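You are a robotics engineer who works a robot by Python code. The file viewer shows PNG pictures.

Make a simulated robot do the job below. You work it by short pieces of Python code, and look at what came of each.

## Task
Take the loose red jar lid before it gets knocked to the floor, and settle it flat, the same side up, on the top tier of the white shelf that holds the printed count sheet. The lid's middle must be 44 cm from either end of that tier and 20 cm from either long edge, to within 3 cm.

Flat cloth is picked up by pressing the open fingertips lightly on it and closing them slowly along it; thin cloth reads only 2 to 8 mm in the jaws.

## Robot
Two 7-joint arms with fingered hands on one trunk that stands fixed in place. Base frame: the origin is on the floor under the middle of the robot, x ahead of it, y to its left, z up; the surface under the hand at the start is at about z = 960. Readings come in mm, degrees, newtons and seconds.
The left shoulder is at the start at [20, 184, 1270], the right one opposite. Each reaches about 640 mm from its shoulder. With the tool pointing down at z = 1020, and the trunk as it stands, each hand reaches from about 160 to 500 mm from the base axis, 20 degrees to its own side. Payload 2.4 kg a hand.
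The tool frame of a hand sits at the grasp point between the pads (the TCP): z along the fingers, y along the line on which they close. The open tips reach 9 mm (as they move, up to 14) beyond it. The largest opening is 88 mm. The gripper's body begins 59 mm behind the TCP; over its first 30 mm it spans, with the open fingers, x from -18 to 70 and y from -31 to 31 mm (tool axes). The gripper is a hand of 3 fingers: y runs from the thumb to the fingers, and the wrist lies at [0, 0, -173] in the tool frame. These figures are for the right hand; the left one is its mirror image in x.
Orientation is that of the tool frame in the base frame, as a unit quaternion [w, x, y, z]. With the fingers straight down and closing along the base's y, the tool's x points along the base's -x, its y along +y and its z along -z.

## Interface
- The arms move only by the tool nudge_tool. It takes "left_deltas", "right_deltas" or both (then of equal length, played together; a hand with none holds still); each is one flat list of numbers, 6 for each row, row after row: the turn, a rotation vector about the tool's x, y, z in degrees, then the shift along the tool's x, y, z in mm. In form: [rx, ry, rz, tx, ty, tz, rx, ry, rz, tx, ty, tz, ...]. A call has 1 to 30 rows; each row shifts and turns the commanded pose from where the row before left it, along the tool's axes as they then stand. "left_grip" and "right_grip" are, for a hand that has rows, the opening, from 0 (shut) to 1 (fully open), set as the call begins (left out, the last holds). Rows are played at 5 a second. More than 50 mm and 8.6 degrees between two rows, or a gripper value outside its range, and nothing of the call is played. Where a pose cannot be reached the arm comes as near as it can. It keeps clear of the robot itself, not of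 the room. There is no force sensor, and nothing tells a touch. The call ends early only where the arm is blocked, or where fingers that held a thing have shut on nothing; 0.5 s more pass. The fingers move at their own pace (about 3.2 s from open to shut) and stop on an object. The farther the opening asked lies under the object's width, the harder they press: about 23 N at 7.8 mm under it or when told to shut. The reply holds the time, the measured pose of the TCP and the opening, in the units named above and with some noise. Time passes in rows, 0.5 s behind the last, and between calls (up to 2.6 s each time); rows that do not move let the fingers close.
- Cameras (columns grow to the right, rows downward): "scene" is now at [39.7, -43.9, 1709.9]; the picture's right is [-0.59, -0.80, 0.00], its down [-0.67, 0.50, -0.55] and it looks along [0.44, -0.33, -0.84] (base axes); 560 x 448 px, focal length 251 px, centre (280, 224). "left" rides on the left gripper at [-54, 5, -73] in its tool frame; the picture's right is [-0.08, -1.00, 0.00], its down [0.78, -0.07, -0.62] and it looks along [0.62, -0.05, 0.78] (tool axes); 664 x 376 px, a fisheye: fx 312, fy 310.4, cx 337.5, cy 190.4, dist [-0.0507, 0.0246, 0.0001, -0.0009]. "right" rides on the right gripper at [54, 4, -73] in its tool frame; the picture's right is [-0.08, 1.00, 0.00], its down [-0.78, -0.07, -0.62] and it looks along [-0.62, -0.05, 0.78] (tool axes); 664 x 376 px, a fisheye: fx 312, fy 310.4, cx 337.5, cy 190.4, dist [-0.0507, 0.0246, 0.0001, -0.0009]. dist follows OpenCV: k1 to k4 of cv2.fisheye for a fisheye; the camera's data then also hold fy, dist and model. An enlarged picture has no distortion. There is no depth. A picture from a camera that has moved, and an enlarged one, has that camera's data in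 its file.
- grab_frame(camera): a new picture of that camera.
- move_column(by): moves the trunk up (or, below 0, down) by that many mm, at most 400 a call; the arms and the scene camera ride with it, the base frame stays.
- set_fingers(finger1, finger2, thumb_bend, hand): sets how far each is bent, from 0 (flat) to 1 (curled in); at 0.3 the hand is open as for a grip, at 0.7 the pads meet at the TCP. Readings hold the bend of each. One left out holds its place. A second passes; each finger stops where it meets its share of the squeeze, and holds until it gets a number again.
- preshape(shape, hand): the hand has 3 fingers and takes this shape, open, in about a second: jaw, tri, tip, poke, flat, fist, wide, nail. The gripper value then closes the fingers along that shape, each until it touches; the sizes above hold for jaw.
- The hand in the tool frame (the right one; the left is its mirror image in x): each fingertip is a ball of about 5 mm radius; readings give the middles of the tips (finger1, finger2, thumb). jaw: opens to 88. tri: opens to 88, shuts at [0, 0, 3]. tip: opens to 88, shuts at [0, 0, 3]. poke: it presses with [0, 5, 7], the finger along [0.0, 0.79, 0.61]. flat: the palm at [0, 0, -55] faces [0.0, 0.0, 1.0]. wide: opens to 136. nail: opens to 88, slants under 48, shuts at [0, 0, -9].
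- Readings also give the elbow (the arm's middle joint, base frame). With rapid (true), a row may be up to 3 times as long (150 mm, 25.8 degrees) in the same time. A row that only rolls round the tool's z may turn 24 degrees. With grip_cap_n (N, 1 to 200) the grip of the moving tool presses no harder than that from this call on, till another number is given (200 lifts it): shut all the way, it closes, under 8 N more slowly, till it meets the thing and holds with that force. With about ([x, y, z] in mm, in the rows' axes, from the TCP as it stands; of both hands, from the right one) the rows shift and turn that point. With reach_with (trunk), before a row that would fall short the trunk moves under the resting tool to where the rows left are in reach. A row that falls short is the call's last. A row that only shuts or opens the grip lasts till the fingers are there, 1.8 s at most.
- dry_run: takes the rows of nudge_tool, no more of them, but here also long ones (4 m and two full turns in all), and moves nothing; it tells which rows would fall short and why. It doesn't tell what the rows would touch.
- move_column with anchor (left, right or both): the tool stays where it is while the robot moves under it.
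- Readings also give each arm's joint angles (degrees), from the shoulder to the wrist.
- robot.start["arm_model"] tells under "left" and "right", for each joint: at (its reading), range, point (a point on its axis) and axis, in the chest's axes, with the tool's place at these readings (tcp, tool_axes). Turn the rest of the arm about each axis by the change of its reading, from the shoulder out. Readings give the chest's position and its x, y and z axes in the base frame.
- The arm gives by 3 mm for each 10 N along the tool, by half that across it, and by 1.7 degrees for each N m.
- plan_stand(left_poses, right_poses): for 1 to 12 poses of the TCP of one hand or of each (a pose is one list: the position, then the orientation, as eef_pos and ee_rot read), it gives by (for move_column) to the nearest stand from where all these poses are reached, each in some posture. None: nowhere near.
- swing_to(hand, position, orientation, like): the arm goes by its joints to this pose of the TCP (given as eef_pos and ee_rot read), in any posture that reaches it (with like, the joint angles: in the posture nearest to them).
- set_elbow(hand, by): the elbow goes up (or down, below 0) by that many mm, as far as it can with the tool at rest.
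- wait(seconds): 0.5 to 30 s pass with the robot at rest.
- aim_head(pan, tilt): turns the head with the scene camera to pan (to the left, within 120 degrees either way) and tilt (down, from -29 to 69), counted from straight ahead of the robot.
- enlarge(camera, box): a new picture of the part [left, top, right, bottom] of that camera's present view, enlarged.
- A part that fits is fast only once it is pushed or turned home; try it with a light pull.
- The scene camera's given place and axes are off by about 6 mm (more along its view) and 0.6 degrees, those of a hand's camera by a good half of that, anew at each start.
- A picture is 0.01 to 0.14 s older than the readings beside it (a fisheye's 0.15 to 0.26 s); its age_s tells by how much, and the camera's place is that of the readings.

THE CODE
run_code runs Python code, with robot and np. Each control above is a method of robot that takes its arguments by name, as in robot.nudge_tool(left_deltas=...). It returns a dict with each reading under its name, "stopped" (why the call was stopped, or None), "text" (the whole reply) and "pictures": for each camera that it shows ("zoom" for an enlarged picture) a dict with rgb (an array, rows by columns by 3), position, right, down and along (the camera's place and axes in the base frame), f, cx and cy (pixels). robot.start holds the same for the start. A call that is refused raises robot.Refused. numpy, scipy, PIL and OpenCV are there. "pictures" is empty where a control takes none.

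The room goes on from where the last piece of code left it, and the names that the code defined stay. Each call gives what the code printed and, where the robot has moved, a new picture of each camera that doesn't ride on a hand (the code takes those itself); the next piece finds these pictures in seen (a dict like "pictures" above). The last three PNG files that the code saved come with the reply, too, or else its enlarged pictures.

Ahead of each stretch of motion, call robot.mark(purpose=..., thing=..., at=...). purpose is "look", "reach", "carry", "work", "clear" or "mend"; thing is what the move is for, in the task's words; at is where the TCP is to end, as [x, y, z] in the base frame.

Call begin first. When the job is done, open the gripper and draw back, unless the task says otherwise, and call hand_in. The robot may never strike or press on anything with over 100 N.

Request:
begin()

```text
The code runs in /workdir/runs/start0.
time: 0.0
left_eef_pos: [325.3, -20.9, 1355.5]
left_ee_rot: [-0.001, -0.001, 1.0, 0.001]
left_width: 87.6
left_shape: jaw
left_bend: [0.3, 0.3, 0.3]
left_fingertips: [[-8.2, 49.1, 3.1], [8.0, 48.6, 3.6], [0.3, -49.6, 3.7]]
left_joint angles: [132.3, -8.0, 84.7, 40.1, 127.2, 113.9, -35.6]
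left_elbow: [192.4, 128.2, 1424.9]
right_eef_pos: [269.6, -317.0, 1383.3]
right_ee_rot: [0.001, 0.0, 1.0, 0.0]
right_width: 88.0
right_shape: jaw
right_bend: [0.3, 0.3, 0.3]
right_fingertips: [[9.1, 48.7, 4.0], [-8.5, 49.7, 4.5], [0.4, -50.0, 3.5]]
right_joint angles: [150.3, -13.6, -70.9, 72.2, -146.1, 106.7, 33.1]
right_elbow: [148.8, -153.0, 1471.8]
trunk travel left (down, up): [-483.0, 347.0]
chest position: [-0.2, -0.3, 1270.2]
chest axes: [[1.0, 0.0004, -0.0002], [-0.0004, 1.0, 0.0001], [0.0002, -0.0001, 1.0]]
head pan, tilt: [-36.5, 56.6]
at 0 s; pictures: scene
```

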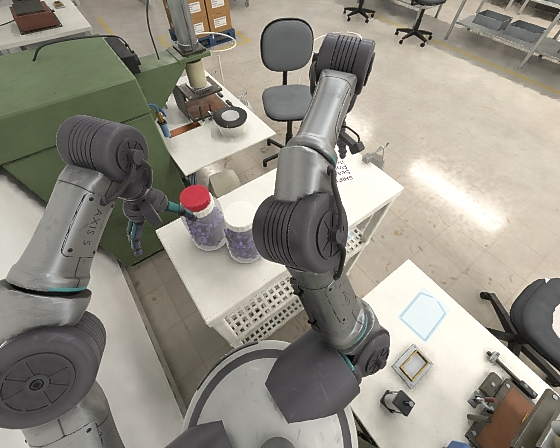

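```python
from PIL import Image
def save(p,name):
    Image.fromarray(np.asarray(p['rgb']).astype(np.uint8)).save(name)
def info(p):
    print({k:(np.round(v,4).tolist() if k!='rgb' and not isinstance(v,(str,dict)) else (v if k!='rgb' else v.shape)) for k,v in p.items()})
print(robot.start.keys())
print(robot.start['arm_model'])
L=robot.grab_frame(camera='left')['pictures']; R=robot.grab_frame(camera='right')['pictures']
print(L.keys())
L0=L['left'];R0=R['right']
S0=robot.grab_frame(camera='scene')['pictures']['scene']
for p in (L0,R0,S0): info(p)
save(L0,'l.png');save(R0,'r.png')
Z=robot.enlarge(camera='scene',box=[140,110,420,334])['pictures']['zoom'];info(Z);save(Z,'z.png')
```

```text
dict_keys(['stopped', 'text', 'time', 'left_eef_pos', 'left_ee_rot', 'left_width', 'left_shape', 'left_bend', 'left_fingertips', 'left_joint angles', 'left_elbow', 'right_eef_pos', 'right_ee_rot', 'right_width', 'right_shape', 'right_bend', 'right_fingertips', 'right_joint angles', 'right_elbow', 'trunk travel left (down, up)', 'chest position', 'chest axes', 'head pan, tilt', 'pictures', 'arm_model'])
{'left': {'at': [132.34, -8.02, 84.74, 40.14, 127.23, 113.91, -35.62], 'range': [[-66.0, 170.0], [-23.0, 147.0], [-147.0, 147.0], [2.0, 144.0], [-164.0, 164.0], [-115.0, 115.0], [-172.0, 172.0]], 'point': [[19.7, 123.3, 0.2], [19.7, 184.4, 0.2], [72.2, 174.4, 48.1], [193.7, 125.2, 155.6], [244.5, 90.2, 198.8], [324.5, -21.3, 259.7], [324.6, -21.3, 204.7]], 'axis': [[0.0, -1.0, 0.0001], [-0.6738, 0.0001, 0.739], [-0.7317, 0.1394, -0.6672], [0.6804, 0.0908, -0.7272], [-0.533, 0.7423, -0.406], [0.8121, 0.5835, 0.0007], [-0.0011, 0.0002, 1.0]], 'slides': [False, False, False, False, False, False, False], 'tcp': [324.7, -21.3, 86.6], 'tool_axes': [[-1.0, -0.0014, -0.0011], [-0.0014, 1.0, -0.0002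], [0.0011, -0.0002, -1.0]]}, 'right': {'at': [150.31, -13.62, -70.92, 72.21, -146.08, 106.72, 33.07], 'range': [[-66.0, 170.0], [-23.0, 147.0], [-147.0, 147.0], [2.0, 144.0], [-164.0, 164.0], [-115.0, 115.0], [-172.0, 172.0]], 'point': [[19.7, -123.1, 0.2], [19.7, -184.2, 0.2], [54.2, -167.3, 60.8], [145.1, -152.0, 203.1], [190.9, -195.4, 244.2], [269.3, -315.9, 287.5], [269.3, -316.0, 232.5]], 'axis': [[0.0, -1.0, 0.0001], [0.8688, 0.0, -0.4951], [0.4812, 0.2355, 0.8444], [0.783, 0.3176, -0.5348], [0.5223, -0.8026, 0.2881], [0.8382, 0.5453, -0.0005], [-0.0002, -0.0006, -1.0]], 'slides': [False, False, False, False, False, False, False], 'tcp': [269.3, -316.0, 114.4], 'tool_axes': [[-1.0, 0.0003, 0.0002], [0.0003, 1.0, -0.0006], [-0.0002, -0.0006, -1.0]]}}
dict_keys(['left'])
{'position': [379.7, -16.7, 1428.8], 'right': [0.0859, -0.9963, 0.0001], 'down': [-0.7809, -0.0672, 0.621], 'along': [-0.6187, -0.0535, -0.7839], 'f': 312.0, 'cx': 337.5, 'cy': 190.4, 'fy': 310.4, 'dist': [-0.0507, 0.0246, 0.0001, -0.0009], 'model': 'fisheye', 'age_s': 0.193, 'rgb': (376, 664, 3)}
{'position': [216.5, -312.2, 1457.8], 'right': [0.0834, 0.9965, 0.0007], 'down': [0.7809, -0.0658, 0.6212], 'along': [0.6191, -0.0512, -0.7837], 'f': 312.0, 'cx': 337.5, 'cy': 190.4, 'fy': 310.4, 'dist': [-0.0507, 0.0246, 0.0001, -0.0009], 'model': 'fisheye', 'age_s': 0.247, 'rgb': (376, 664, 3)}
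{'position': [39.7, -43.9, 1709.9], 'right': [-0.5944, -0.8042, 0.0001], 'down': [-0.6716, 0.4963, -0.55], 'along': [0.4423, -0.327, -0.8351], 'f': 250.6, 'cx': 280.0, 'cy': 224.0, 'age_s': 0.032, 'rgb': (448, 560, 3)}
{'position': [39.7, -43.9, 1709.9], 'right': [-0.5944, -0.8042, 0.0001], 'down': [-0.6716, 0.4963, -0.55], 'along': [0.4423, -0.327, -0.8351], 'f': 501.2, 'cx': 280.0, 'cy': 228.0, 'age_s': 0.032, 'rgb': (448, 560, 3)}
at 0 s; pictures: l.png, r.png, z.png
```

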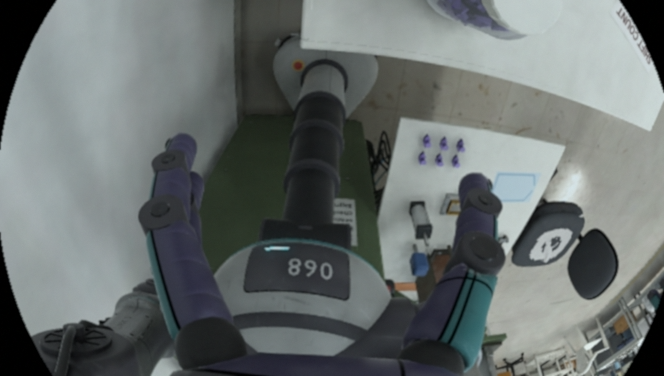

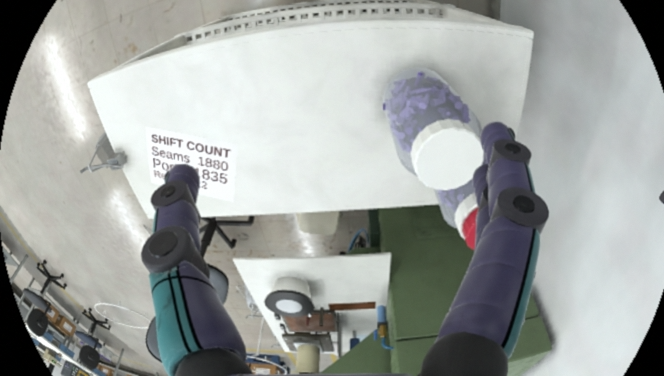

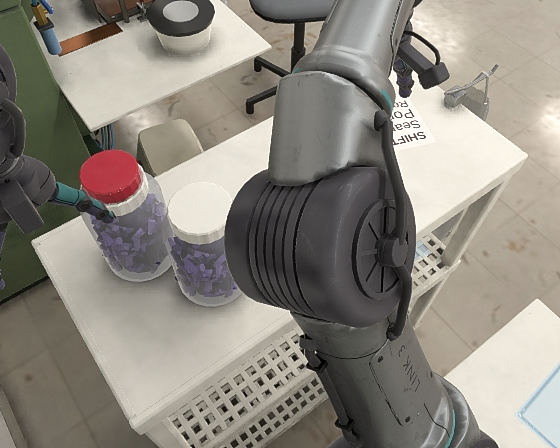

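```python
Z1=robot.enlarge(camera='scene',box=[165,175,265,275])['pictures']['zoom'];info(Z1);save(Z1,'z1.png')
Z2=robot.enlarge(camera='right',box=[380,110,540,270])['pictures']['zoom'];info(Z2);save(Z2,'z2.png')
Z3=robot.enlarge(camera='scene',box=[320,130,420,210])['pictures']['zoom'];info(Z3);save(Z3,'z3.png')
```

```text
{'position': [39.7, -43.9, 1709.9], 'right': [-0.5944, -0.8042, 0.0001], 'down': [-0.6716, 0.4963, -0.55], 'along': [0.4423, -0.327, -0.8351], 'f': 1122.8, 'cx': 571.2, 'cy': 219.5, 'age_s': 0.032, 'rgb': (448, 560, 3)}
{'position': [216.5, -312.2, 1457.8], 'right': [0.0834, 0.9965, 0.0007], 'down': [0.7809, -0.0658, 0.6212], 'along': [0.6191, -0.0512, -0.7837], 'f': 998.1, 'cx': -137.0, 'cy': 333.6, 'age_s': 0.247, 'rgb': (664, 664, 3)}
{'position': [39.7, -43.9, 1709.9], 'right': [-0.5944, -0.8042, 0.0001], 'down': [-0.6716, 0.4963, -0.55], 'along': [0.4423, -0.327, -0.8351], 'f': 1403.5, 'cx': -224.0, 'cy': 526.4, 'age_s': 0.032, 'rgb': (448, 560, 3)}
at 0 s; pictures: z1.png, z2.png, z3.png
```

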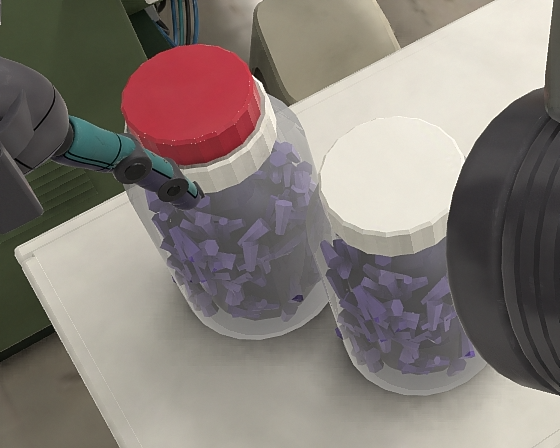

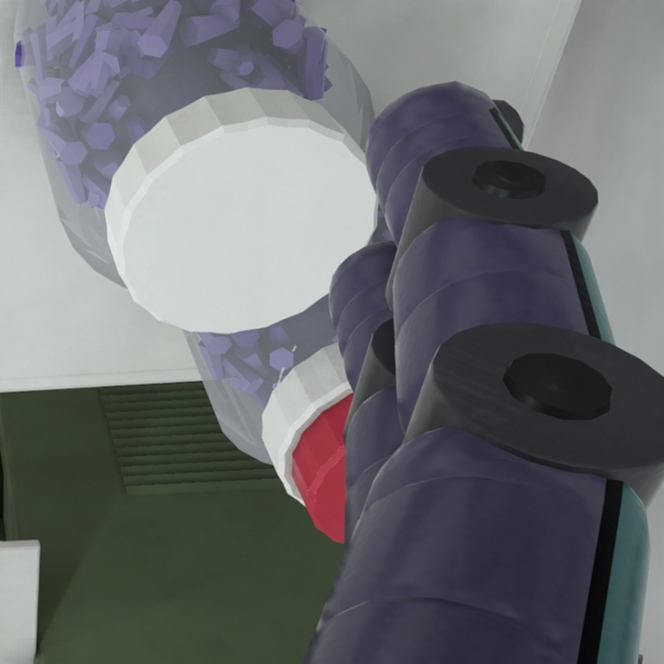

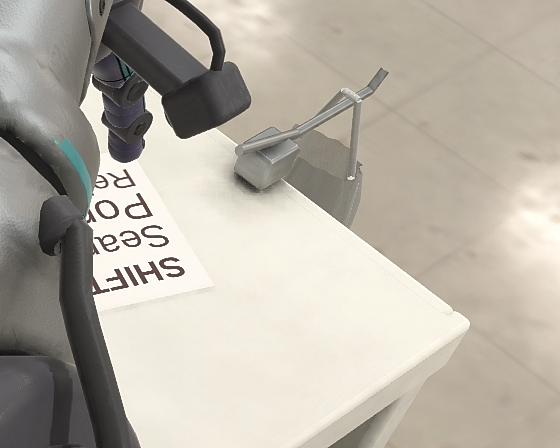

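```python
import cv2
def ray(p,u,v):
    if p.get('model')=='fisheye':
        K=np.array([[p['f'],0,p['cx']],[0,p['fy'],p['cy']],[0,0,1.]])
        x,y=cv2.fisheye.undistortPoints(np.array([[[u,v]]],float),K,np.array(p['dist'],float))[0,0]
    else:
        x=(u-p['cx'])/p['f'];y=(v-p['cy'])/p['f']
    d=np.array(p['along'])+x*np.array(p['right'])+y*np.array(p['down'])
    return np.array(p['position'],float),d/np.linalg.norm(d)
def onz(p,u,v,z):
    o,d=ray(p,u,v);return o+d*(z-o[2])/d[2]
def tri(*rs):
    A=np.zeros((3,3));b=np.zeros(3)
    for o,d in rs:
        M=np.eye(3)-np.outer(d,d);A+=M;b+=M@o
    x=np.linalg.solve(A,b)
    return x,[float(np.linalg.norm(np.cross(x-o,d))) for o,d in rs]
def proj(p,X):
    X=np.atleast_2d(np.array(X,float))-np.array(p['position'])
    c=np.stack([X@np.array(p['right']),X@np.array(p['down']),X@np.array(p['along'])],1)
    if p.get('model')=='fisheye':
        r=np.hypot(c[:,0],c[:,1]);th=np.arctan2(r,c[:,2]);k=p['dist']
        td=th*(1+k[0]*th**2+k[1]*th**4+k[2]*th**6+k[3]*th**8)
        return np.stack([p['cx']+p['f']*td*c[:,0]/r,p['cy']+p['fy']*td*c[:,1]/r],1)
    return np.stack([p['cx']+p['f']*c[:,0]/c[:,2],p['cy']+p['f']*c[:,1]/c[:,2]],1)
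np.set_printoptions(precision=1,suppress=True)
print('near right',tri(ray(Z3,468,322),ray(R0,88,82)))
print('near left',tri(ray(Z,133,425),ray(R0,533,31),ray(L0,301,47)))
for z in (900,930,960):
    print(z,onz(Z1,15,250,z),onz(Z,133,425,z),onz(Z3,468,322,z),onz(R0,150,218,z))
ZA=robot.enlarge(camera='right',box=[470,0,570,80])['pictures']['zoom'];save(ZA,'za.png')
ZB=robot.enlarge(camera='right',box=[60,50,260,240])['pictures']['zoom'];save(ZB,'zb.png')
ZC=robot.enlarge(camera='scene',box=[140,215,290,335])['pictures']['zoom'];save(ZC,'zc.png')
```

```text
near right (array([ 272.3, -794.2, 1000.1]), [1.4262442522112646, 1.4262442522111922])
near left (array([282. ,  27.8, 969.5]), [5.917933891537455, 6.0582520247946485, 0.7711720990832429])
900 [724.2  36.9 900. ] [311.4  36.2 900. ] [ 304.7 -897.6  900. ] [ 713.8 -899.5  900. ]
930 [698.9  34.  930. ] [301.3  33.2 930. ] [ 294.9 -866.   930. ] [ 687.1 -867.9  930. ]
960 [673.5  31.  960. ] [291.3  30.2 960. ] [ 285.1 -834.4  960. ] [ 660.3 -836.3  960. ]
at 0 s; pictures: za.png, zb.png, zc.png
```

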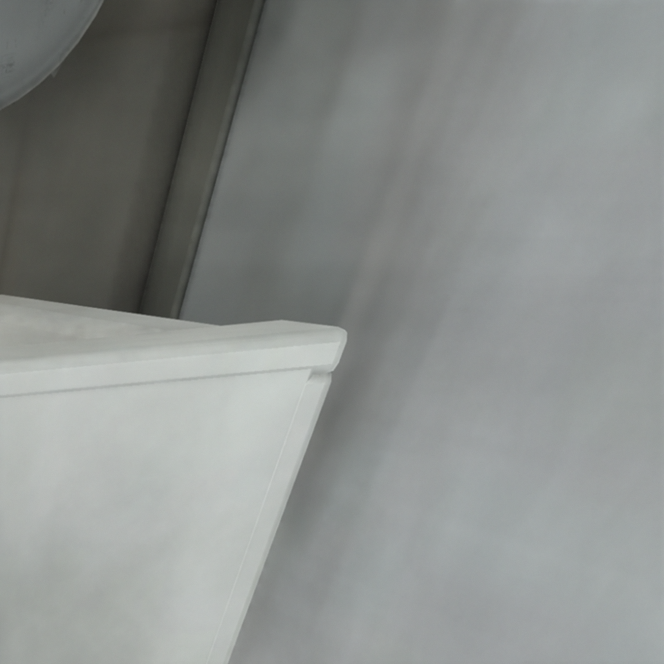

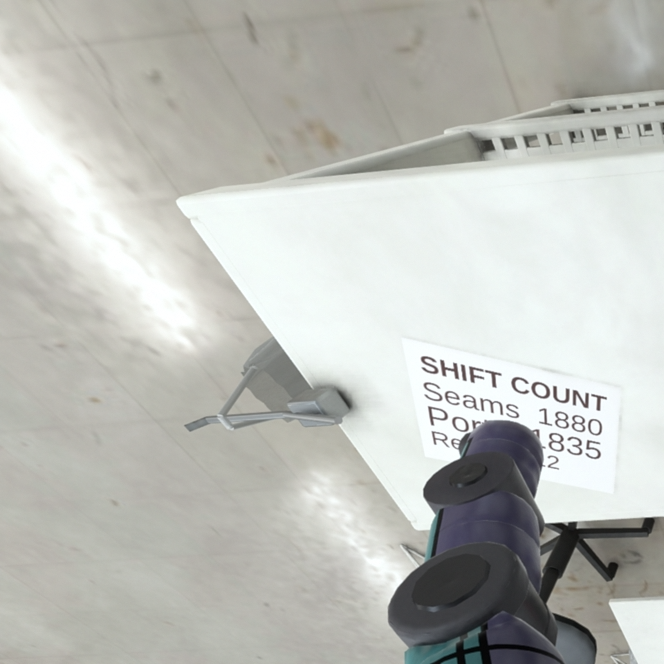

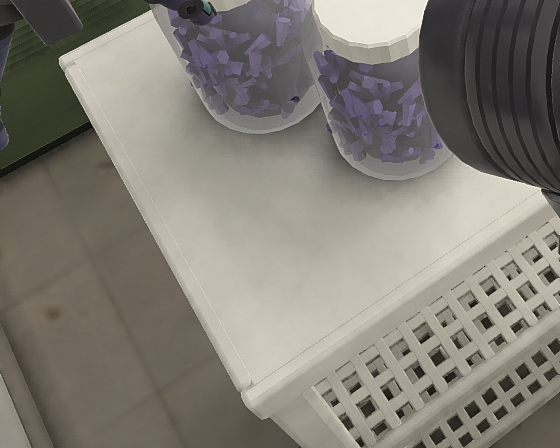

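```python
ZD=robot.enlarge(camera='left',box=[260,0,360,80])['pictures']['zoom'];save(ZD,'zd.png')
ZE=robot.enlarge(camera='left',box=[564,0,664,150])['pictures']['zoom'];save(ZE,'ze.png')
print('NL',tri(ray(ZA,344,335),ray(ZC,246,406)))
print('NL notch',tri(ray(ZA,310,373),ray(ZC,253,384)))
print('NR',tri(ray(ZB,177,202),ray(Z3,469,322)))
print('sheet',tri(ray(ZB,403,338),ray(Z3,214,287)))
for z in (950,960,970):
    print(z,'scene FL,NL,NR',onz(ZC,60,59,z),onz(ZC,246,406,z),onz(Z3,469,322,z))
    print(z,'right NL NR FR',onz(ZA,344,335,z),onz(ZB,177,202,z),onz(ZB,415,529,z), onz(Z2,0,390,z),onz(Z2,195,381,z))
ZF=robot.enlarge(camera='scene',box=[165,175,240,235])['pictures']['zoom'];save(ZF,'zf.png')
```

```text
NL (array([283.7,  31.3, 964. ]), [4.23198187834338, 4.2319818783433645])
NL notch (array([295.2,  19.9, 966.8]), [2.9363192340257704, 2.9363192340257567])
NR (array([ 275.8, -807.6,  989.1]), [2.320953798527045, 2.3209537985271598])
sheet (array([ 406.6, -703.4,  975.7]), [2.8776251294899966, 2.877625129490034])
950 scene FL,NL,NR [681.5  31.3 950. ] [292.6  34.2 950. ] [ 287.9 -845.5  950. ]
950 right NL NR FR [281.5  38.7 950. ] [ 281.  -852.6  950. ] [ 669.3 -853.5  950. ] [ 674.2 -256.7  950. ] [ 677.1 -125.5  950. ]
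960 scene FL,NL,NR [673.1  30.3 960. ] [289.3  33.2 960. ] [ 284.7 -834.9  960. ]
960 right NL NR FR [280.3  31.8 960. ] [ 279.8 -842.   960. ] [ 660.4 -842.9  960. ] [ 665.2 -257.8  960. ] [ 668.1 -129.2  960. ]
970 scene FL,NL,NR [664.6  29.3 970. ] [285.9  32.1 970. ] [ 281.4 -824.4  970. ]
970 right NL NR FR [279.   24.9 970. ] [ 278.5 -831.3  970. ] [ 651.5 -832.2  970. ] [ 656.2 -258.9  970. ] [ 659.  -132.9  970. ]
at 0 s; pictures: zd.png, ze.png, zf.png
```

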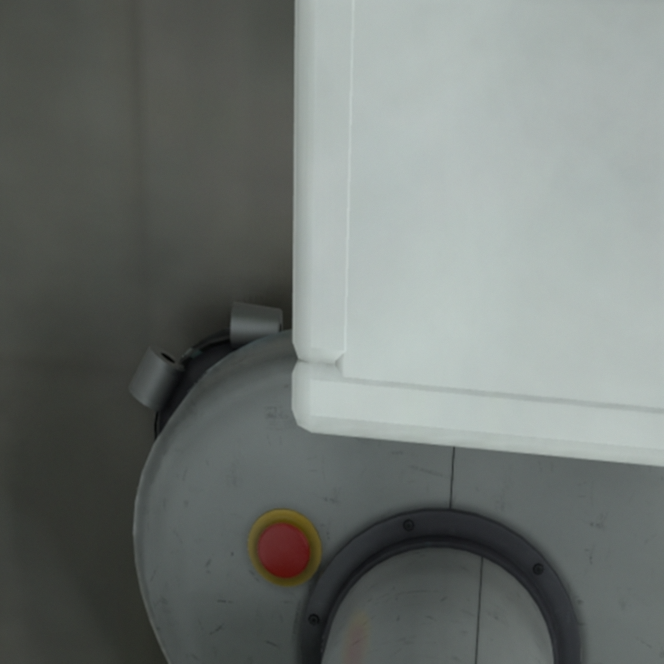

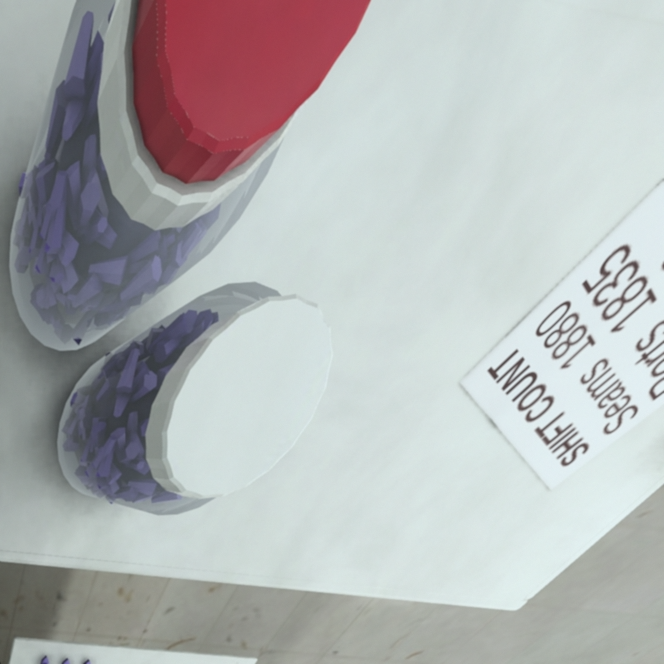

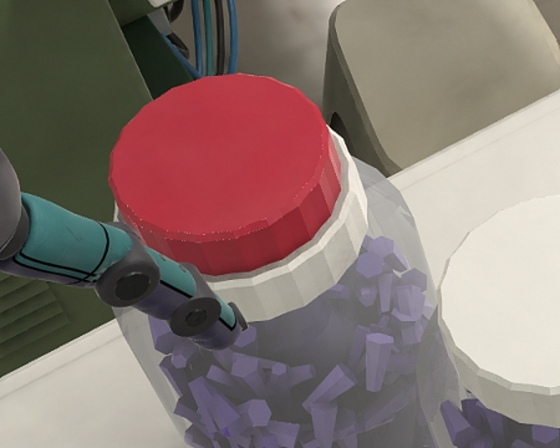

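```python
ZG=robot.enlarge(camera='left',box=[520,0,640,30])['pictures']['zoom'];save(ZG,'zg.png');info(ZG);info(ZE)
ZH=robot.enlarge(camera='right',box=[440,185,510,260])['pictures']['zoom'];save(ZH,'zh.png');info(ZH)
print('notch',tri(ray(ZA,310,373),ray(ZC,253,384),ray(ZD,343,376)))
print('sheet',tri(ray(ZB,403,338),ray(Z3,214,287),ray(ZE,550,489)))
print('sheet2',tri(ray(ZB,621,387),ray(ZE,461,383)))
print('NR',tri(ray(ZB,177,202),ray(Z3,469,322),ray(ZE,520,610)))
Image.fromarray(ZF['rgb']).resize((1120,896),Image.LANCZOS).save('zf2.png')
```

```text
{'position': [379.7, -16.7, 1428.8], 'right': [0.0859, -0.9963, 0.0001], 'down': [-0.7809, -0.0672, 0.621], 'along': [-0.6187, -0.0535, -0.7839], 'f': 453.2, 'cx': -308.2, 'cy': 971.8, 'age_s': 0.193, 'rgb': (664, 664, 3)}
{'position': [379.7, -16.7, 1428.8], 'right': [0.0859, -0.9963, 0.0001], 'down': [-0.7809, -0.0672, 0.621], 'along': [-0.6187, -0.0535, -0.7839], 'f': 335.5, 'cx': -55.6, 'cy': 719.3, 'age_s': 0.193, 'rgb': (664, 664, 3)}
{'position': [216.5, -312.2, 1457.8], 'right': [0.0834, 0.9965, 0.0007], 'down': [0.7809, -0.0658, 0.6212], 'along': [0.6191, -0.0512, -0.7837], 'f': 2218.2, 'cx': -760.3, 'cy': 64.8, 'age_s': 0.247, 'rgb': (664, 664, 3)}
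notch (array([293.7,  18.1, 970.7]), [2.612822437098416, 3.7308596032023753, 1.3018177392315642])
sheet (array([ 409.2, -709.4,  967.1]), [3.329621460916333, 3.080679124073152, 2.7149073283342093])
sheet2 (array([ 479.2, -521.9,  962.9]), [1.5829531509017585, 1.5829531509016153])
NR (array([ 279.3, -824.3,  972.7]), [3.2258840497947103, 2.4480147616635337, 1.1030250465443976])
at 0 s; pictures: zg.png, zh.png, zf2.png
```

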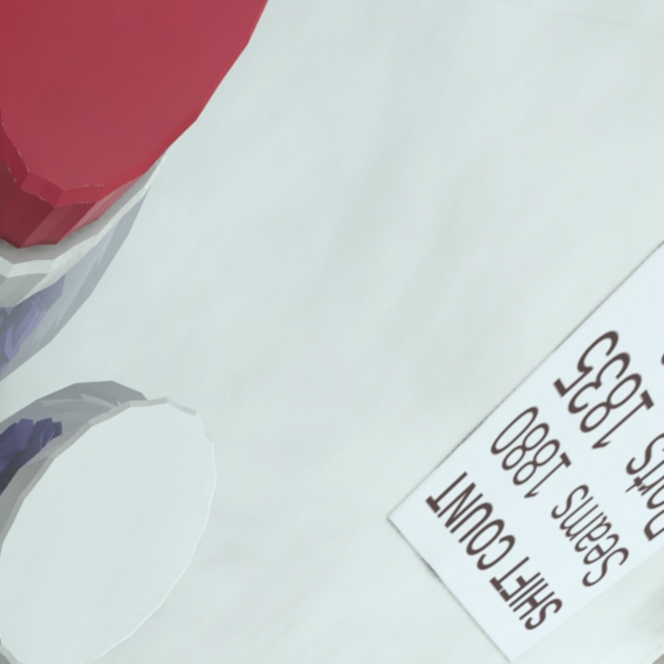

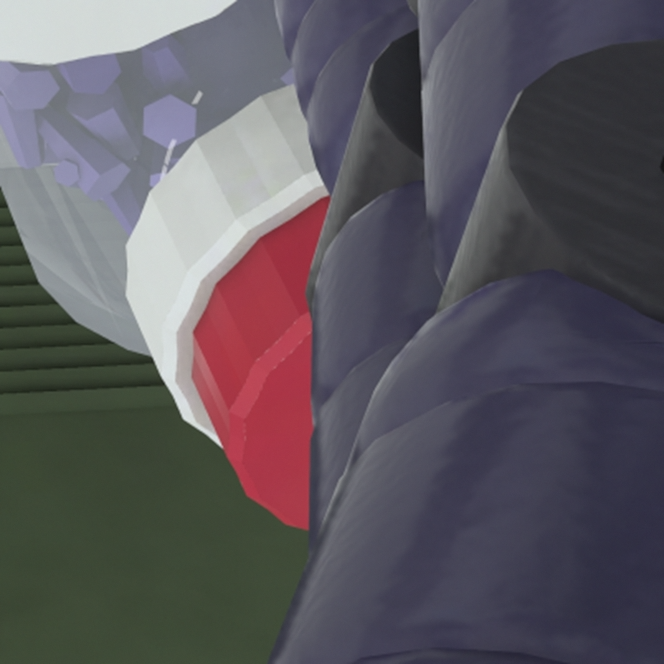

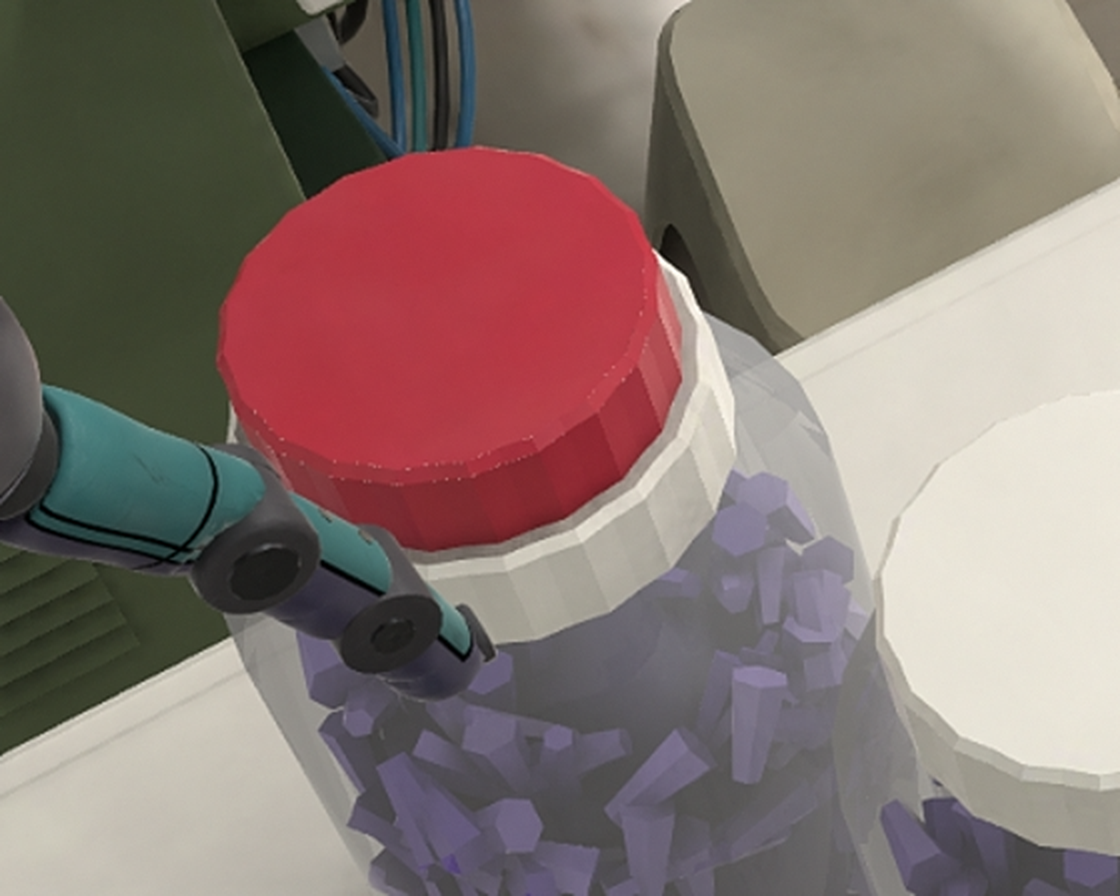

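```python
from scipy.optimize import least_squares
top_s=np.array([(218,357),(224,304),(250,252),(295,206),(348,173),(410,153),(478,147),(541,154),(596,178),(635,213),(656,260),(655,318),(637,366),(596,412),(540,453),(470,477),(400,486),(333,478),(275,450),(234,407)])/2
bot_s=np.array([(683,374),(664,428),(625,478),(568,518),(502,543),(432,552)])/2
top_l=[(370,3),(345,45),(322,80),(298,108),(270,135),(240,149),(213,152),(187,141),(166,108),(157,60)]
bot_l=[(133,60),(134,100),(143,142),(162,172),(186,183),(215,180)]
top_r=[(308,313),(262,353),(231,406),(227,458),(246,498),(280,523)]
bot_r=[(328,197),(264,236),(217,285),(194,335),(192,383)]
def res(q,verbose=False):
    x,y,zt,zb,r=q;out=[]
    for p,pts,z in ((ZF,top_s,zt),(ZF,bot_s,zb),(ZE,top_l,zt),(ZE,bot_l,zb),(ZH,top_r,zt),(ZH,bot_r,zb)):
        e=[np.hypot(*(onz(p,u,v,z)[:2]-[x,y]))-r for u,v in pts]
        if verbose: print(np.array(e))
        out+=e
    return out
s=least_squares(res,[520,-140,1200,1175,42]);print(s.x);res(s.x,True)
# white cap of other jar
ws=[(321,190),(328,160),(355,130),(395,117),(435,122),(460,148),(335,218),(360,232),(400,234),(435,224)]
wr=[(118,250),(135,190),(185,140),(260,118),(330,135),(370,180),(372,235),(330,295),(270,325),(210,333),(150,305)]
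wl=[(165,465),(172,410),(200,360),(245,315),(290,297),(325,315),(330,365),(305,425),(260,475),(205,498)]
def res2(q):
    x,y,z,r=q
    return [np.hypot(*(onz(p,u,v,z)[:2]-[x,y]))-r for p,pts in ((Z1,ws),(Z2,wr),(ZE,wl)) for u,v in pts]
s2=least_squares(res2,[450,-200,1150,45]);print(s2.x,np.array(s2.fun))
```

```text
[ 527.1 -116.9 1185.1 1165.2   41.2]
[-1.6 -0.9 -0.   0.7  1.2  0.9  0.2 -0.  -0.8 -1.3 -2.  -2.6 -2.5 -3.
 -2.7 -3.3 -3.2 -2.9 -2.8 -2.2]
[-2.4 -2.9 -3.  -3.3 -3.4 -3.3]
[-3.2 -2.3 -0.7  0.4  2.3  3.   3.9  4.5  4.3  3. ]
[1.1 2.3 3.5 4.  3.7 3.1]
[1.5 2.1 1.9 1.4 1.  0.1]
[0.8 1.5 1.6 1.3 1.3]
[ 417.3 -192.6 1160.6   43.6] [ 1.6  1.   2.5  2.9  3.3 -0.5  0.9 -0.7 -2.9 -1.7  1.9  2.6  3.   0.7
 -2.  -2.   0.1  2.   1.5  1.8 -0.4  3.6  0.7 -2.1 -3.1 -3.3 -3.8 -4.4
 -4.  -1.5  2.3]
at 0 s; pictures: none, as the robot has not moved
```

```python
from scipy.spatial.transform import Rotation as Rot
def adj(p,c):
    # c: shift (cam axes), rotvec deg (cam axes)
    M=np.stack([p['right'],p['down'],p['along']],1)
    q=dict(p);M2=M@Rot.from_rotvec(np.radians(c[3:])).as_matrix()
    q['position']=np.array(p['position'])+M@c[:3];q['right'],q['down'],q['along']=M2.T
    return q
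feats=[[('r',ZA,310,373),('s',ZC,253,384),('l',ZD,343,376)],
[('r',ZB,403,338),('s',Z3,214,287),('l',ZE,550,489)],
[('r',ZB,621,387),('l',ZE,461,383)],
[('r',ZB,177,202),('s',Z3,469,322),('l',ZE,520,610)],
[('s',Z1,297,298),('l',ZE,77,342)],
[('s',Z1,470,354),('r',Z2,18,53)]]
def ba(q,v=False):
    C={'s':q[0:6],'l':q[6:12],'r':q[12:18]}
    x,y,zt,zb,r=q[18:23];x2,y2,z2,r2=q[23:27];zs=q[27]
    out=list(q[0:3]/[4,4,7])+list(q[3:6]/.4)+list(q[6:9]/2.5)+list(q[9:12]/.25)+list(q[12:15]/2.5)+list(q[15:18]/.25)+[(zs-960)/5]
    for i,f in enumerate(feats):
        rs=[ray(adj(p,C[k]),u,vv) for k,p,u,vv in f];X,e=tri(*rs)
        for o,d in rs: out+=list(np.cross(X-o,d)/(2.5 if i==3 else 1.0))
        if i<3: out.append((X[2]-zs)/1.5)
        if v: print(X,np.array(e))
    for k,p,pts,z in (('s',ZF,top_s,zt),('s',ZF,bot_s,zb),('l',ZE,top_l,zt),('l',ZE,bot_l,zb),('r',ZH,top_r,zt),('r',ZH,bot_r,zb)):
        pp=adj(p,C[k]);e=[np.hypot(*(onz(pp,u,vv,z)[:2]-[x,y]))-r for u,vv in pts];out+=e
        if v: print(np.array(e))
    for k,p,pts in (('s',Z1,ws),('r',Z2,wr),('l',ZE,wl)):
        pp=adj(p,C[k]);out+=[(np.hypot(*(onz(pp,u,vv,z2)[:2]-[x2,y2]))-r2)/2 for u,vv in pts]
    return np.array(out)
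sb=least_squares(ba,np.r_[np.zeros(18),s.x,s2.x,960]);ba(sb.x,True)
with np.printoptions(precision=2): print(sb.x[:18].reshape(3,6),sb.x[18:])
Cs,Cl,Cr=sb.x[:18].reshape(3,6);zs=sb.x[27]
for z in (zs,zs-4):
    print(z,'scene FL,NL,NR',onz(adj(ZC,Cs),60,59,z),onz(adj(ZC,Cs),246,406,z),onz(adj(Z3,Cs),469,322,z))
    print(z,'right NL NR FR',*[onz(adj(p,Cr),u,v,z) for p,u,v in ((ZA,344,335),(ZB,177,202),(ZB,415,529),(Z2,0,390),(Z2,195,381))])
    print('left',onz(adj(ZD,Cl),293,400,z),onz(adj(ZD,Cl),330,434,z))
def ori(yaw,tilt):
    base=Rot.from_matrix(np.diag([-1.,1,-1]))
    return Rot.from_euler('z',yaw,degrees=True)*Rot.from_euler('y',-tilt,degrees=True)*base
def quat(Rr):
    x,y,z,w=Rr.as_quat();return [w,x,y,z]
def rot(q): return Rot.from_quat([q[1],q[2],q[3],q[0]])
print(ori(0,25).as_matrix()*100)
for t in (18,20,22,25,28,31):
    r_=robot.plan_stand(right_poses=[[527,-117,1179]+quat(ori(5,t)),[527,-117,1230]+quat(ori(5,t)),[475,-405,976]+quat(ori(-26,t))])
    print(t,r_['text'])
```

```text
[290.5  14.4 978.5] [5.1 4.  1.3]
[ 401.  -692.3  980.5] [3.1 2.8 0.7]
[ 470.  -512.7  973.1] [1.8 1.8]
[ 275.  -802.4  986.4] [3.7 4.  1.2]
[ 456.7 -120.6 1031.7] [0.6 0.6]
[ 460.4 -233.5  836.7] [12.4 12.4]
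[-0.8 -0.3  0.5  1.2  1.8  1.4  0.6  0.3 -0.3 -0.6 -0.8 -0.6  0.3  0.3
  1.   0.5  0.2 -0.1 -0.8 -1. ]
[-0.9 -0.7 -0.2 -0.1 -0.2 -0.4]
[-0.6 -0.9 -0.4 -0.3  0.4  0.1  0.3  0.6  0.5 -0.2]
[-1.  -0.5  0.1  0.5  0.4  0.7]
[ 0.5  0.9  0.5 -0.2 -0.9 -1.9]
[ 0.6  0.8  0.5 -0.2 -0.6]
[[ 8.68 23.31 12.6   1.51 -0.56  0.64]
 [ 3.23  2.22 -1.88 -0.2  -0.27  0.17]
 [ 2.63  5.44  5.23  1.4   0.11 -0.12]] [ 521.96 -119.86 1183.48 1163.95   39.66  411.97 -193.18 1162.38   42.98
  976.87]
976.8664297353348 scene FL,NL,NR [660.9  23.2 976.9] [284.5  26.3 976.9] [ 277.9 -806.9  976.9]
976.8664297353348 right NL NR FR [273.   22.4 976.9] [ 274.7 -817.4  976.9] [ 632.3 -808.   976.9] [ 636.2 -256.6  976.9] [ 638.8 -135.1  976.9]
left [285.2  26.8 976.9] [278.5  17.9 976.9]
972.8664297353348 scene FL,NL,NR [664.5  23.6 972.9] [285.9  26.7 972.9] [ 279.3 -811.2  972.9]
972.8664297353348 right NL NR FR [273.4  25.2 972.9] [ 275.1 -821.6  972.9] [ 635.7 -812.1  972.9] [ 639.7 -256.1  972.9] [ 642.2 -133.6  972.9]
left [284.4  27.2 972.9] [277.6  18.3 972.9]
[[-90.6   0.   42.3]
 [  0.  100.    0. ]
 [-42.3   0.  -90.6]]
18 by: None
20 by: None
22 by: None
25 by: None
28 by: None
31 by: None
at 0 s; pictures: scene
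```

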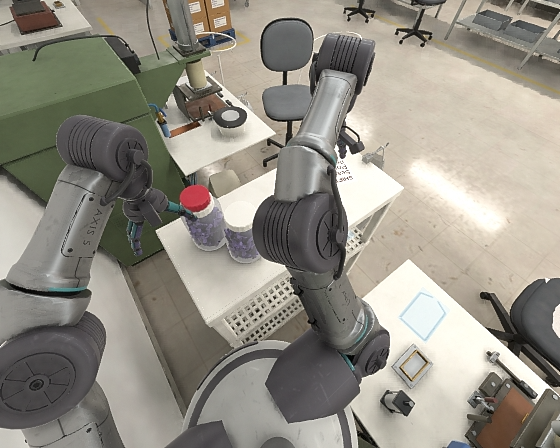

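```python
feats=feats[:5]
sb=least_squares(ba,np.r_[np.zeros(18),s.x,s2.x,960]);ba(sb.x,True)
with np.printoptions(precision=2): print(sb.x[:18].reshape(3,6),sb.x[18:])
Cs,Cl,Cr=sb.x[:18].reshape(3,6);zs=sb.x[27]
for z in (zs,zs-4):
    print(z,'scene FL,NL,NR',onz(adj(ZC,Cs),60,59,z),onz(adj(ZC,Cs),246,406,z),onz(adj(Z3,Cs),469,322,z))
    print(z,'right NL NR FR',*[onz(adj(p,Cr),u,v,z) for p,u,v in ((ZA,344,335),(ZB,177,202),(ZB,415,529),(Z2,0,390),(Z2,195,381))])
    print('left',onz(adj(ZD,Cl),293,400,z),onz(adj(ZD,Cl),330,434,z))
for t in (20,25,30,35,40,45,50,60):
    print(t,[robot.plan_stand(right_poses=[P])['text'] for P in ([527,-117,1179]+quat(ori(5,t)),[527,-117,1179]+quat(ori(25,t)),[475,-405,976]+quat(ori(-26,t)))])
```

```text
[291.2  19.1 960.8] [0.6 0.5 0.1]
[ 408.6 -716.1  961.3] [0.2 0.2 0.3]
[ 478.8 -522.7  961.5] [0.6 0.6]
[ 277.8 -834.5  965.6] [0.4 0.3 0.7]
[ 464.2 -122.  1010.2] [0. 0.]
[-0.4 -0.3 -0.   0.3  0.6  0.3 -0.1  0.1 -0.1 -0.1 -0.3 -0.3  0.2 -0.1
  0.4 -0.   0.1  0.1 -0.3 -0.3]
[-0.1 -0.   0.2  0.2  0.2  0.1]
[-0.2 -0.7 -0.3 -0.3  0.3 -0.1  0.1  0.4  0.4 -0.1]
[-0.7 -0.4  0.1  0.3  0.2  0.4]
[-0.3  0.2  0.1  0.1  0.4  0.3]
[-0.2 -0.  -0.1 -0.3  0.1]
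[[ 0.57  0.47 -2.43 -0.25  0.33 -0.37]
 [ 0.71  1.07 -3.    0.02 -0.14 -0.06]
 [ 0.54 -2.74  2.27  0.1  -0.09 -0.13]] [ 527.08 -118.55 1178.47 1158.62   39.92  415.73 -194.23 1157.31   43.87
  961.2 ]
961.1999529207106 scene FL,NL,NR [660.6  28.7 961.2] [280.4  31.  961.2] [ 278.9 -838.8  961.2]
961.1999529207106 right NL NR FR [277.6  27.4 961.2] [ 278.1 -838.7  961.2] [ 655.3 -838.5  961.2] [ 658.3 -258.6  961.2] [ 660.8 -131.7  961.2]
left [285.   31.1 961.2] [278.1  21.9 961.2]
957.1999529207106 scene FL,NL,NR [663.9  29.  957.2] [281.7  31.4 957.2] [ 280.2 -843.1  957.2]
957.1999529207106 right NL NR FR [278.1  30.1 957.2] [ 278.6 -843.   957.2] [ 658.9 -842.8  957.2] [ 661.9 -258.2  957.2] [ 664.4 -130.2  957.2]
left [284.2  31.5 957.2] [277.2  22.2 957.2]
20 ['by: None', 'by: None', 'by: None']
25 ['by: 100.0', 'by: None', 'by: -100.0']
30 ['by: 0.0', 'by: 0.0', 'by: -100.0']
35 ['by: 0.0', 'by: 0.0', 'by: -100.0']
40 ['by: 0.0', 'by: 0.0', 'by: -100.0']
45 ['by: 0.0', 'by: 0.0', 'by: -200.0']
50 ['by: 0.0', 'by: 0.0', 'by: -200.0']
60 ['by: 0.0', 'by: 0.0', 'by: -100.0']
at 0 s; pictures: scene
```

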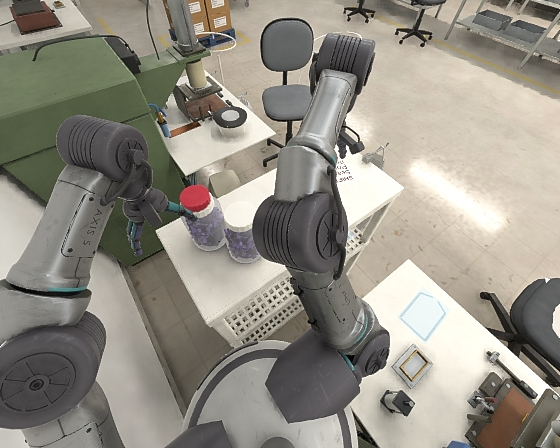

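```python
AM=robot.start['arm_model']['right']
def fk(q,chest=np.array([0,0,1270.])):
    pts=[np.array(p,float) for p in AM['point']];ax=[np.array(a,float) for a in AM['axis']]
    tcp=np.array(AM['tcp'],float);T=np.array(AM['tool_axes'],float).T
    for i in range(7):
        Rr=Rot.from_rotvec(ax[i]*np.radians(q[i]-AM['at'][i])).as_matrix()
        for j in range(i+1,7):
            pts[j]=pts[i]+Rr@(pts[j]-pts[i]);ax[j]=Rr@ax[j]
        tcp=pts[i]+Rr@(tcp-pts[i]);T=Rr@T
    return np.array(pts)+chest,tcp+chest,T
for e in (2,10,20,30,40,50,72):
    q=np.array(AM['at']);q[3]=e;p,_,_=fk(q);print(e,np.linalg.norm(p[5]-p[1]))
def rows_from(poses,p0,R0_):
    out=[];p=np.array(p0,float);Rr=R0_
    for P,Q in poses:
        out+=list(np.degrees((Rr.inv()*Q).as_rotvec()))+list(Rr.inv().apply(np.array(P)-p));p=np.array(P,float);Rr=Q
    return [float(v) for v in out]
p0=np.array(robot.start['right_eef_pos']);Q0=rot(robot.start['right_ee_rot'])
for t in (24,26,28,30,33):
    r_=robot.dry_run(right_deltas=rows_from([([505,-122,1245],ori(7,t)),([527,-118.6,1172],ori(7,t)),([527,-118.6,1215],ori(7,t)),([471,-405,1200],ori(-26,t)),([471,-405,975],ori(-26,t))],p0,Q0))
    print(t,r_['text'])
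```

```text
2 460.83156855463204
10 462.8130385980274
20 462.1241225309972
30 457.9238751761558
40 450.24441848623167
50 439.1444975539211
72 403.14107420475244
24 right hand would fall short: row 2 (row 2: the arm would meet the other arm; short by 18.0 mm and 0.0 degrees; another posture of the arm reaches the last pose; with reach_with the robot looks for a place from which the rows are in reach)
right fingertips at the last pose, as now bent (base frame): [[486.0, -358.0, 969.0], [499.0, -364.0, 975.0], [449.0, -450.0, 973.0]]
26 every row is in reach
right fingertips at the last pose, as now bent (base frame): [[487.0, -358.0, 968.0], [499.0, -364.0, 975.0], [449.0, -450.0, 973.0]]
28 every row is in reach
right fingertips at the last pose, as now bent (base frame): [[487.0, -358.0, 968.0], [500.0, -364.0, 976.0], [449.0, -450.0, 973.0]]
30 every row is in reach
right fingertips at the last pose, as now bent (base frame): [[487.0, -358.0, 968.0], [499.0, -364.0, 976.0], [449.0, -450.0, 973.0]]
33 every row is in reach
right fingertips at the last pose, as now bent (base frame): [[487.0, -358.0, 968.0], [499.0, -364.0, 976.0], [449.0, -450.0, 973.0]]
at 0 s; pictures: scene
```

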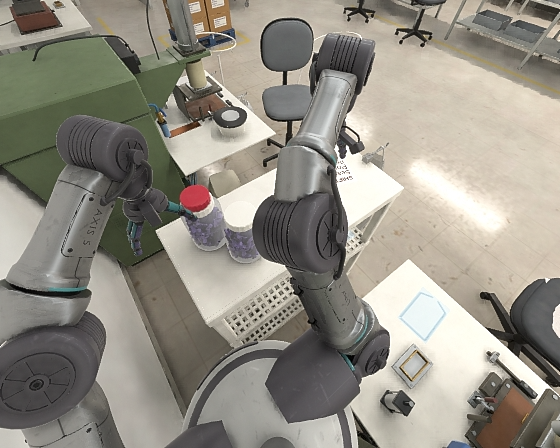

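```python
from scipy.spatial.transform import Slerp
from math import comb
def bez(ctrl,s):
    n=len(ctrl)-1;return sum(comb(n,i)*(1-s)**(n-i)*s**i*np.array(c,float) for i,c in enumerate(ctrl))
def path(ctrl,Qa,Qb,n,rot_end=1.0,rot_start=0.0):
    ss=np.linspace(0,1,400);P=np.array([bez(ctrl,s) for s in ss]);a=np.r_[0,np.cumsum(np.linalg.norm(np.diff(P,axis=0),axis=1))];a/=a[-1]
    sl=Slerp([0,1],Rot.concatenate([Qa,Qb]));out=[]
    for k in range(1,n+1):
        u=(1-np.cos(np.pi*k/n))/2
        out.append((bez(ctrl,np.interp(u,a,ss)),sl(float(np.clip((u-rot_start)/(rot_end-rot_start),0,1)))))
    return out
TILT=28;Qg=ori(10,TILT);zt_=Qg.apply([0,0,1]);hd=np.array([np.cos(np.radians(10)),np.sin(np.radians(10)),0])
G=np.array([527.1,-118.6,1174])-2*hd
PRE=G-50*zt_
poses=path([p0,PRE-70*zt_+[-20,-25,0],PRE],Q0,Qg,12)
rows=rows_from(poses,p0,Q0)
d=robot.dry_run(right_deltas=rows+rows_from([(G,Qg)],PRE,Qg));print(d['text'])
if d['text'].startswith('every'):
    robot.mark(purpose='reach',thing='red jar lid',at=[float(v) for v in G])
    r1=robot.nudge_tool(right_deltas=rows,right_grip=1.0);print(r1['text']);print(PRE,np.round(quat(Qg),3).tolist())
    cmdP,cmdQ=PRE,Qg
    R1=robot.grab_frame(camera='right')['pictures']['right'];save(R1,'r1.png');info(R1)
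```

```text
every row is in reach
right fingertips at the last pose, as now bent (base frame): [[511.0, -71.0, 1167.0], [525.0, -69.0, 1174.0], [535.0, -167.0, 1172.0]]
time: 3.0
left_eef_pos: [325.6, -21.0, 1355.2]
left_ee_rot: [-0.001, -0.001, 1.0, 0.001]
left_width: 87.6
left_shape: jaw
left_bend: [0.3, 0.3, 0.3]
left_fingertips: [[-8.2, 49.1, 3.1], [8.0, 48.6, 3.6], [0.3, -49.6, 3.7]]
left_joint angles: [132.3, -8.2, 84.7, 39.7, 127.2, 114.0, -35.8]
left_elbow: [194.7, 122.8, 1424.4]
right_eef_pos: [501.8, -122.7, 1218.8]
right_ee_rot: [0.24, -0.084, 0.967, 0.02]
right_width: 88.0
right_shape: jaw
right_bend: [0.3, 0.3, 0.3]
right_fingertips: [[9.1, 48.7, 4.0], [-8.5, 49.7, 4.5], [0.4, -50.0, 3.5]]
right_joint angles: [132.9, -20.5, -22.5, 64.8, -136.5, 49.2, 63.7]
right_elbow: [204.5, -111.2, 1407.6]
right joints allow a turn about the tool's z of: [110.0, -250.0]
trunk travel left (down, up): [-483.0, 347.0]
chest position: [-0.3, -0.3, 1269.7]
chest axes: [[1.0, 0.0, -0.0003], [0.0, 1.0, 0.0], [0.0003, 0.0, 1.0]]
head pan, tilt: [-36.5, 56.6]
[ 502.  -123.  1218.1] [0.241, -0.085, 0.967, 0.021]
{'position': [419.1, -131.3, 1257.2], 'right': [-0.0977, 0.9944, 0.0399], 'down': [0.4068, 0.0033, 0.9136], 'along': [0.9083, 0.1055, -0.4049], 'f': 312.0, 'cx': 337.5, 'cy': 190.4, 'fy': 310.4, 'dist': [-0.0507, 0.0246, 0.0001, -0.0009], 'model': 'fisheye', 'age_s': 0.244, 'rgb': (376, 664, 3)}
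at 3 s; pictures: scene, r1.png
```

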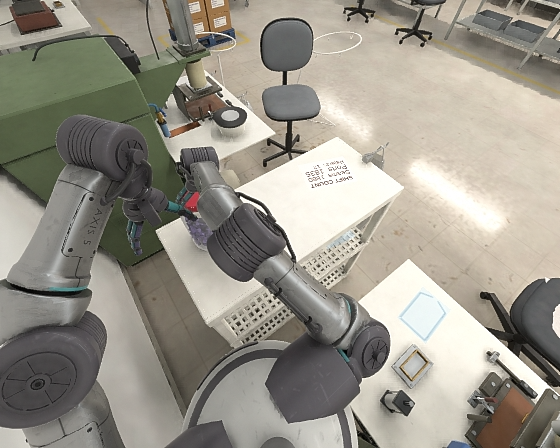

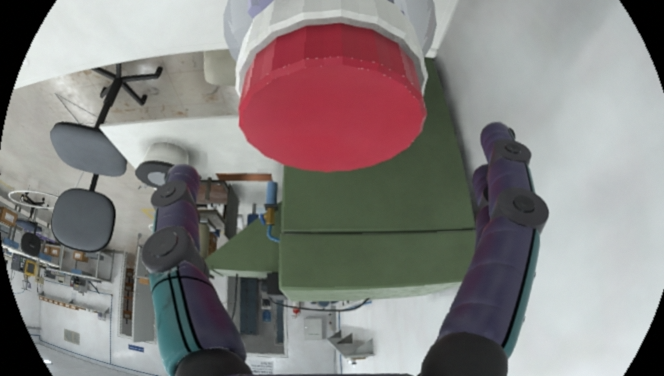

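```python
def circ(c,z,r,n=72):
    a=np.linspace(0,2*np.pi,n,endpoint=False);return np.stack([c[0]+r*np.cos(a),c[1]+r*np.sin(a),np.full(n,z)],1)
def redmask(p):
    im=p['rgb'].astype(int);m=((im[...,0]-im[...,1]>35)&(im[...,0]-im[...,2]>25)&(im[...,0]>1.6*im[...,1])).astype(np.uint8)
    n,lab,st,_=cv2.connectedComponentsWithStats(m);return (lab==1+np.argmax(st[1:,4])).astype(np.uint8)
def outline(p):
    c=max(cv2.findContours(redmask(p),cv2.RETR_EXTERNAL,cv2.CHAIN_APPROX_NONE)[0],key=len)[:,0,:];return c.astype(float)
ZR=robot.enlarge(camera='right',box=[222,0,442,190])['pictures']['zoom']
c=outline(ZR)[::12]
def sil(q,p,c):
    x,y,zt,h,r=q
    P=proj(p,np.r_[circ((x,y),zt,r-1.5),circ((x,y),zt-1.5,r),circ((x,y),zt-h,r)]).astype(np.float32)
    H=cv2.convexHull(P);return np.array([cv2.pointPolygonTest(H,(float(u),float(v)),True) for u,v in c])
for pp in (ZR,adj(ZR,Cr)):
    f_=least_squares(lambda q:sil(np.r_[q,39.9],pp,c),[527,-118.6,1178.5,20],diff_step=1e-4);print(f_.x,np.std(f_.fun))
im=ZR['rgb'].copy()
for z in (1178.5,1158.6):
    for u,v in proj(adj(ZR,Cr),circ((527.1,-118.6),z,39.9)): cv2.circle(im,(int(u),int(v)),2,(0,255,0),-1)
Image.fromarray(im).save('o.png')
ZS=robot.enlarge(camera='scene',box=[230,120,410,264])['pictures']['zoom']
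im=ZS['rgb'].copy()
for u,v in proj(adj(ZS,Cs),np.r_[circ((471,-405),961,40,24),[[277,-843,958],[665,-843,958],[665,-500,958],[277,-600,958]]]): cv2.circle(im,(int(round(u)),int(round(v))),1,(255,0,0),-1)
Image.fromarray(im).resize((1120,896),Image.LANCZOS).save('s.png')
```

```text
[ 527.7 -119.4 1180.5   22.7] 3.0885234210013013
[ 528.4 -119.  1176.9   22.6] 3.041821467043216
at 3 s; pictures: o.png, s.png
```

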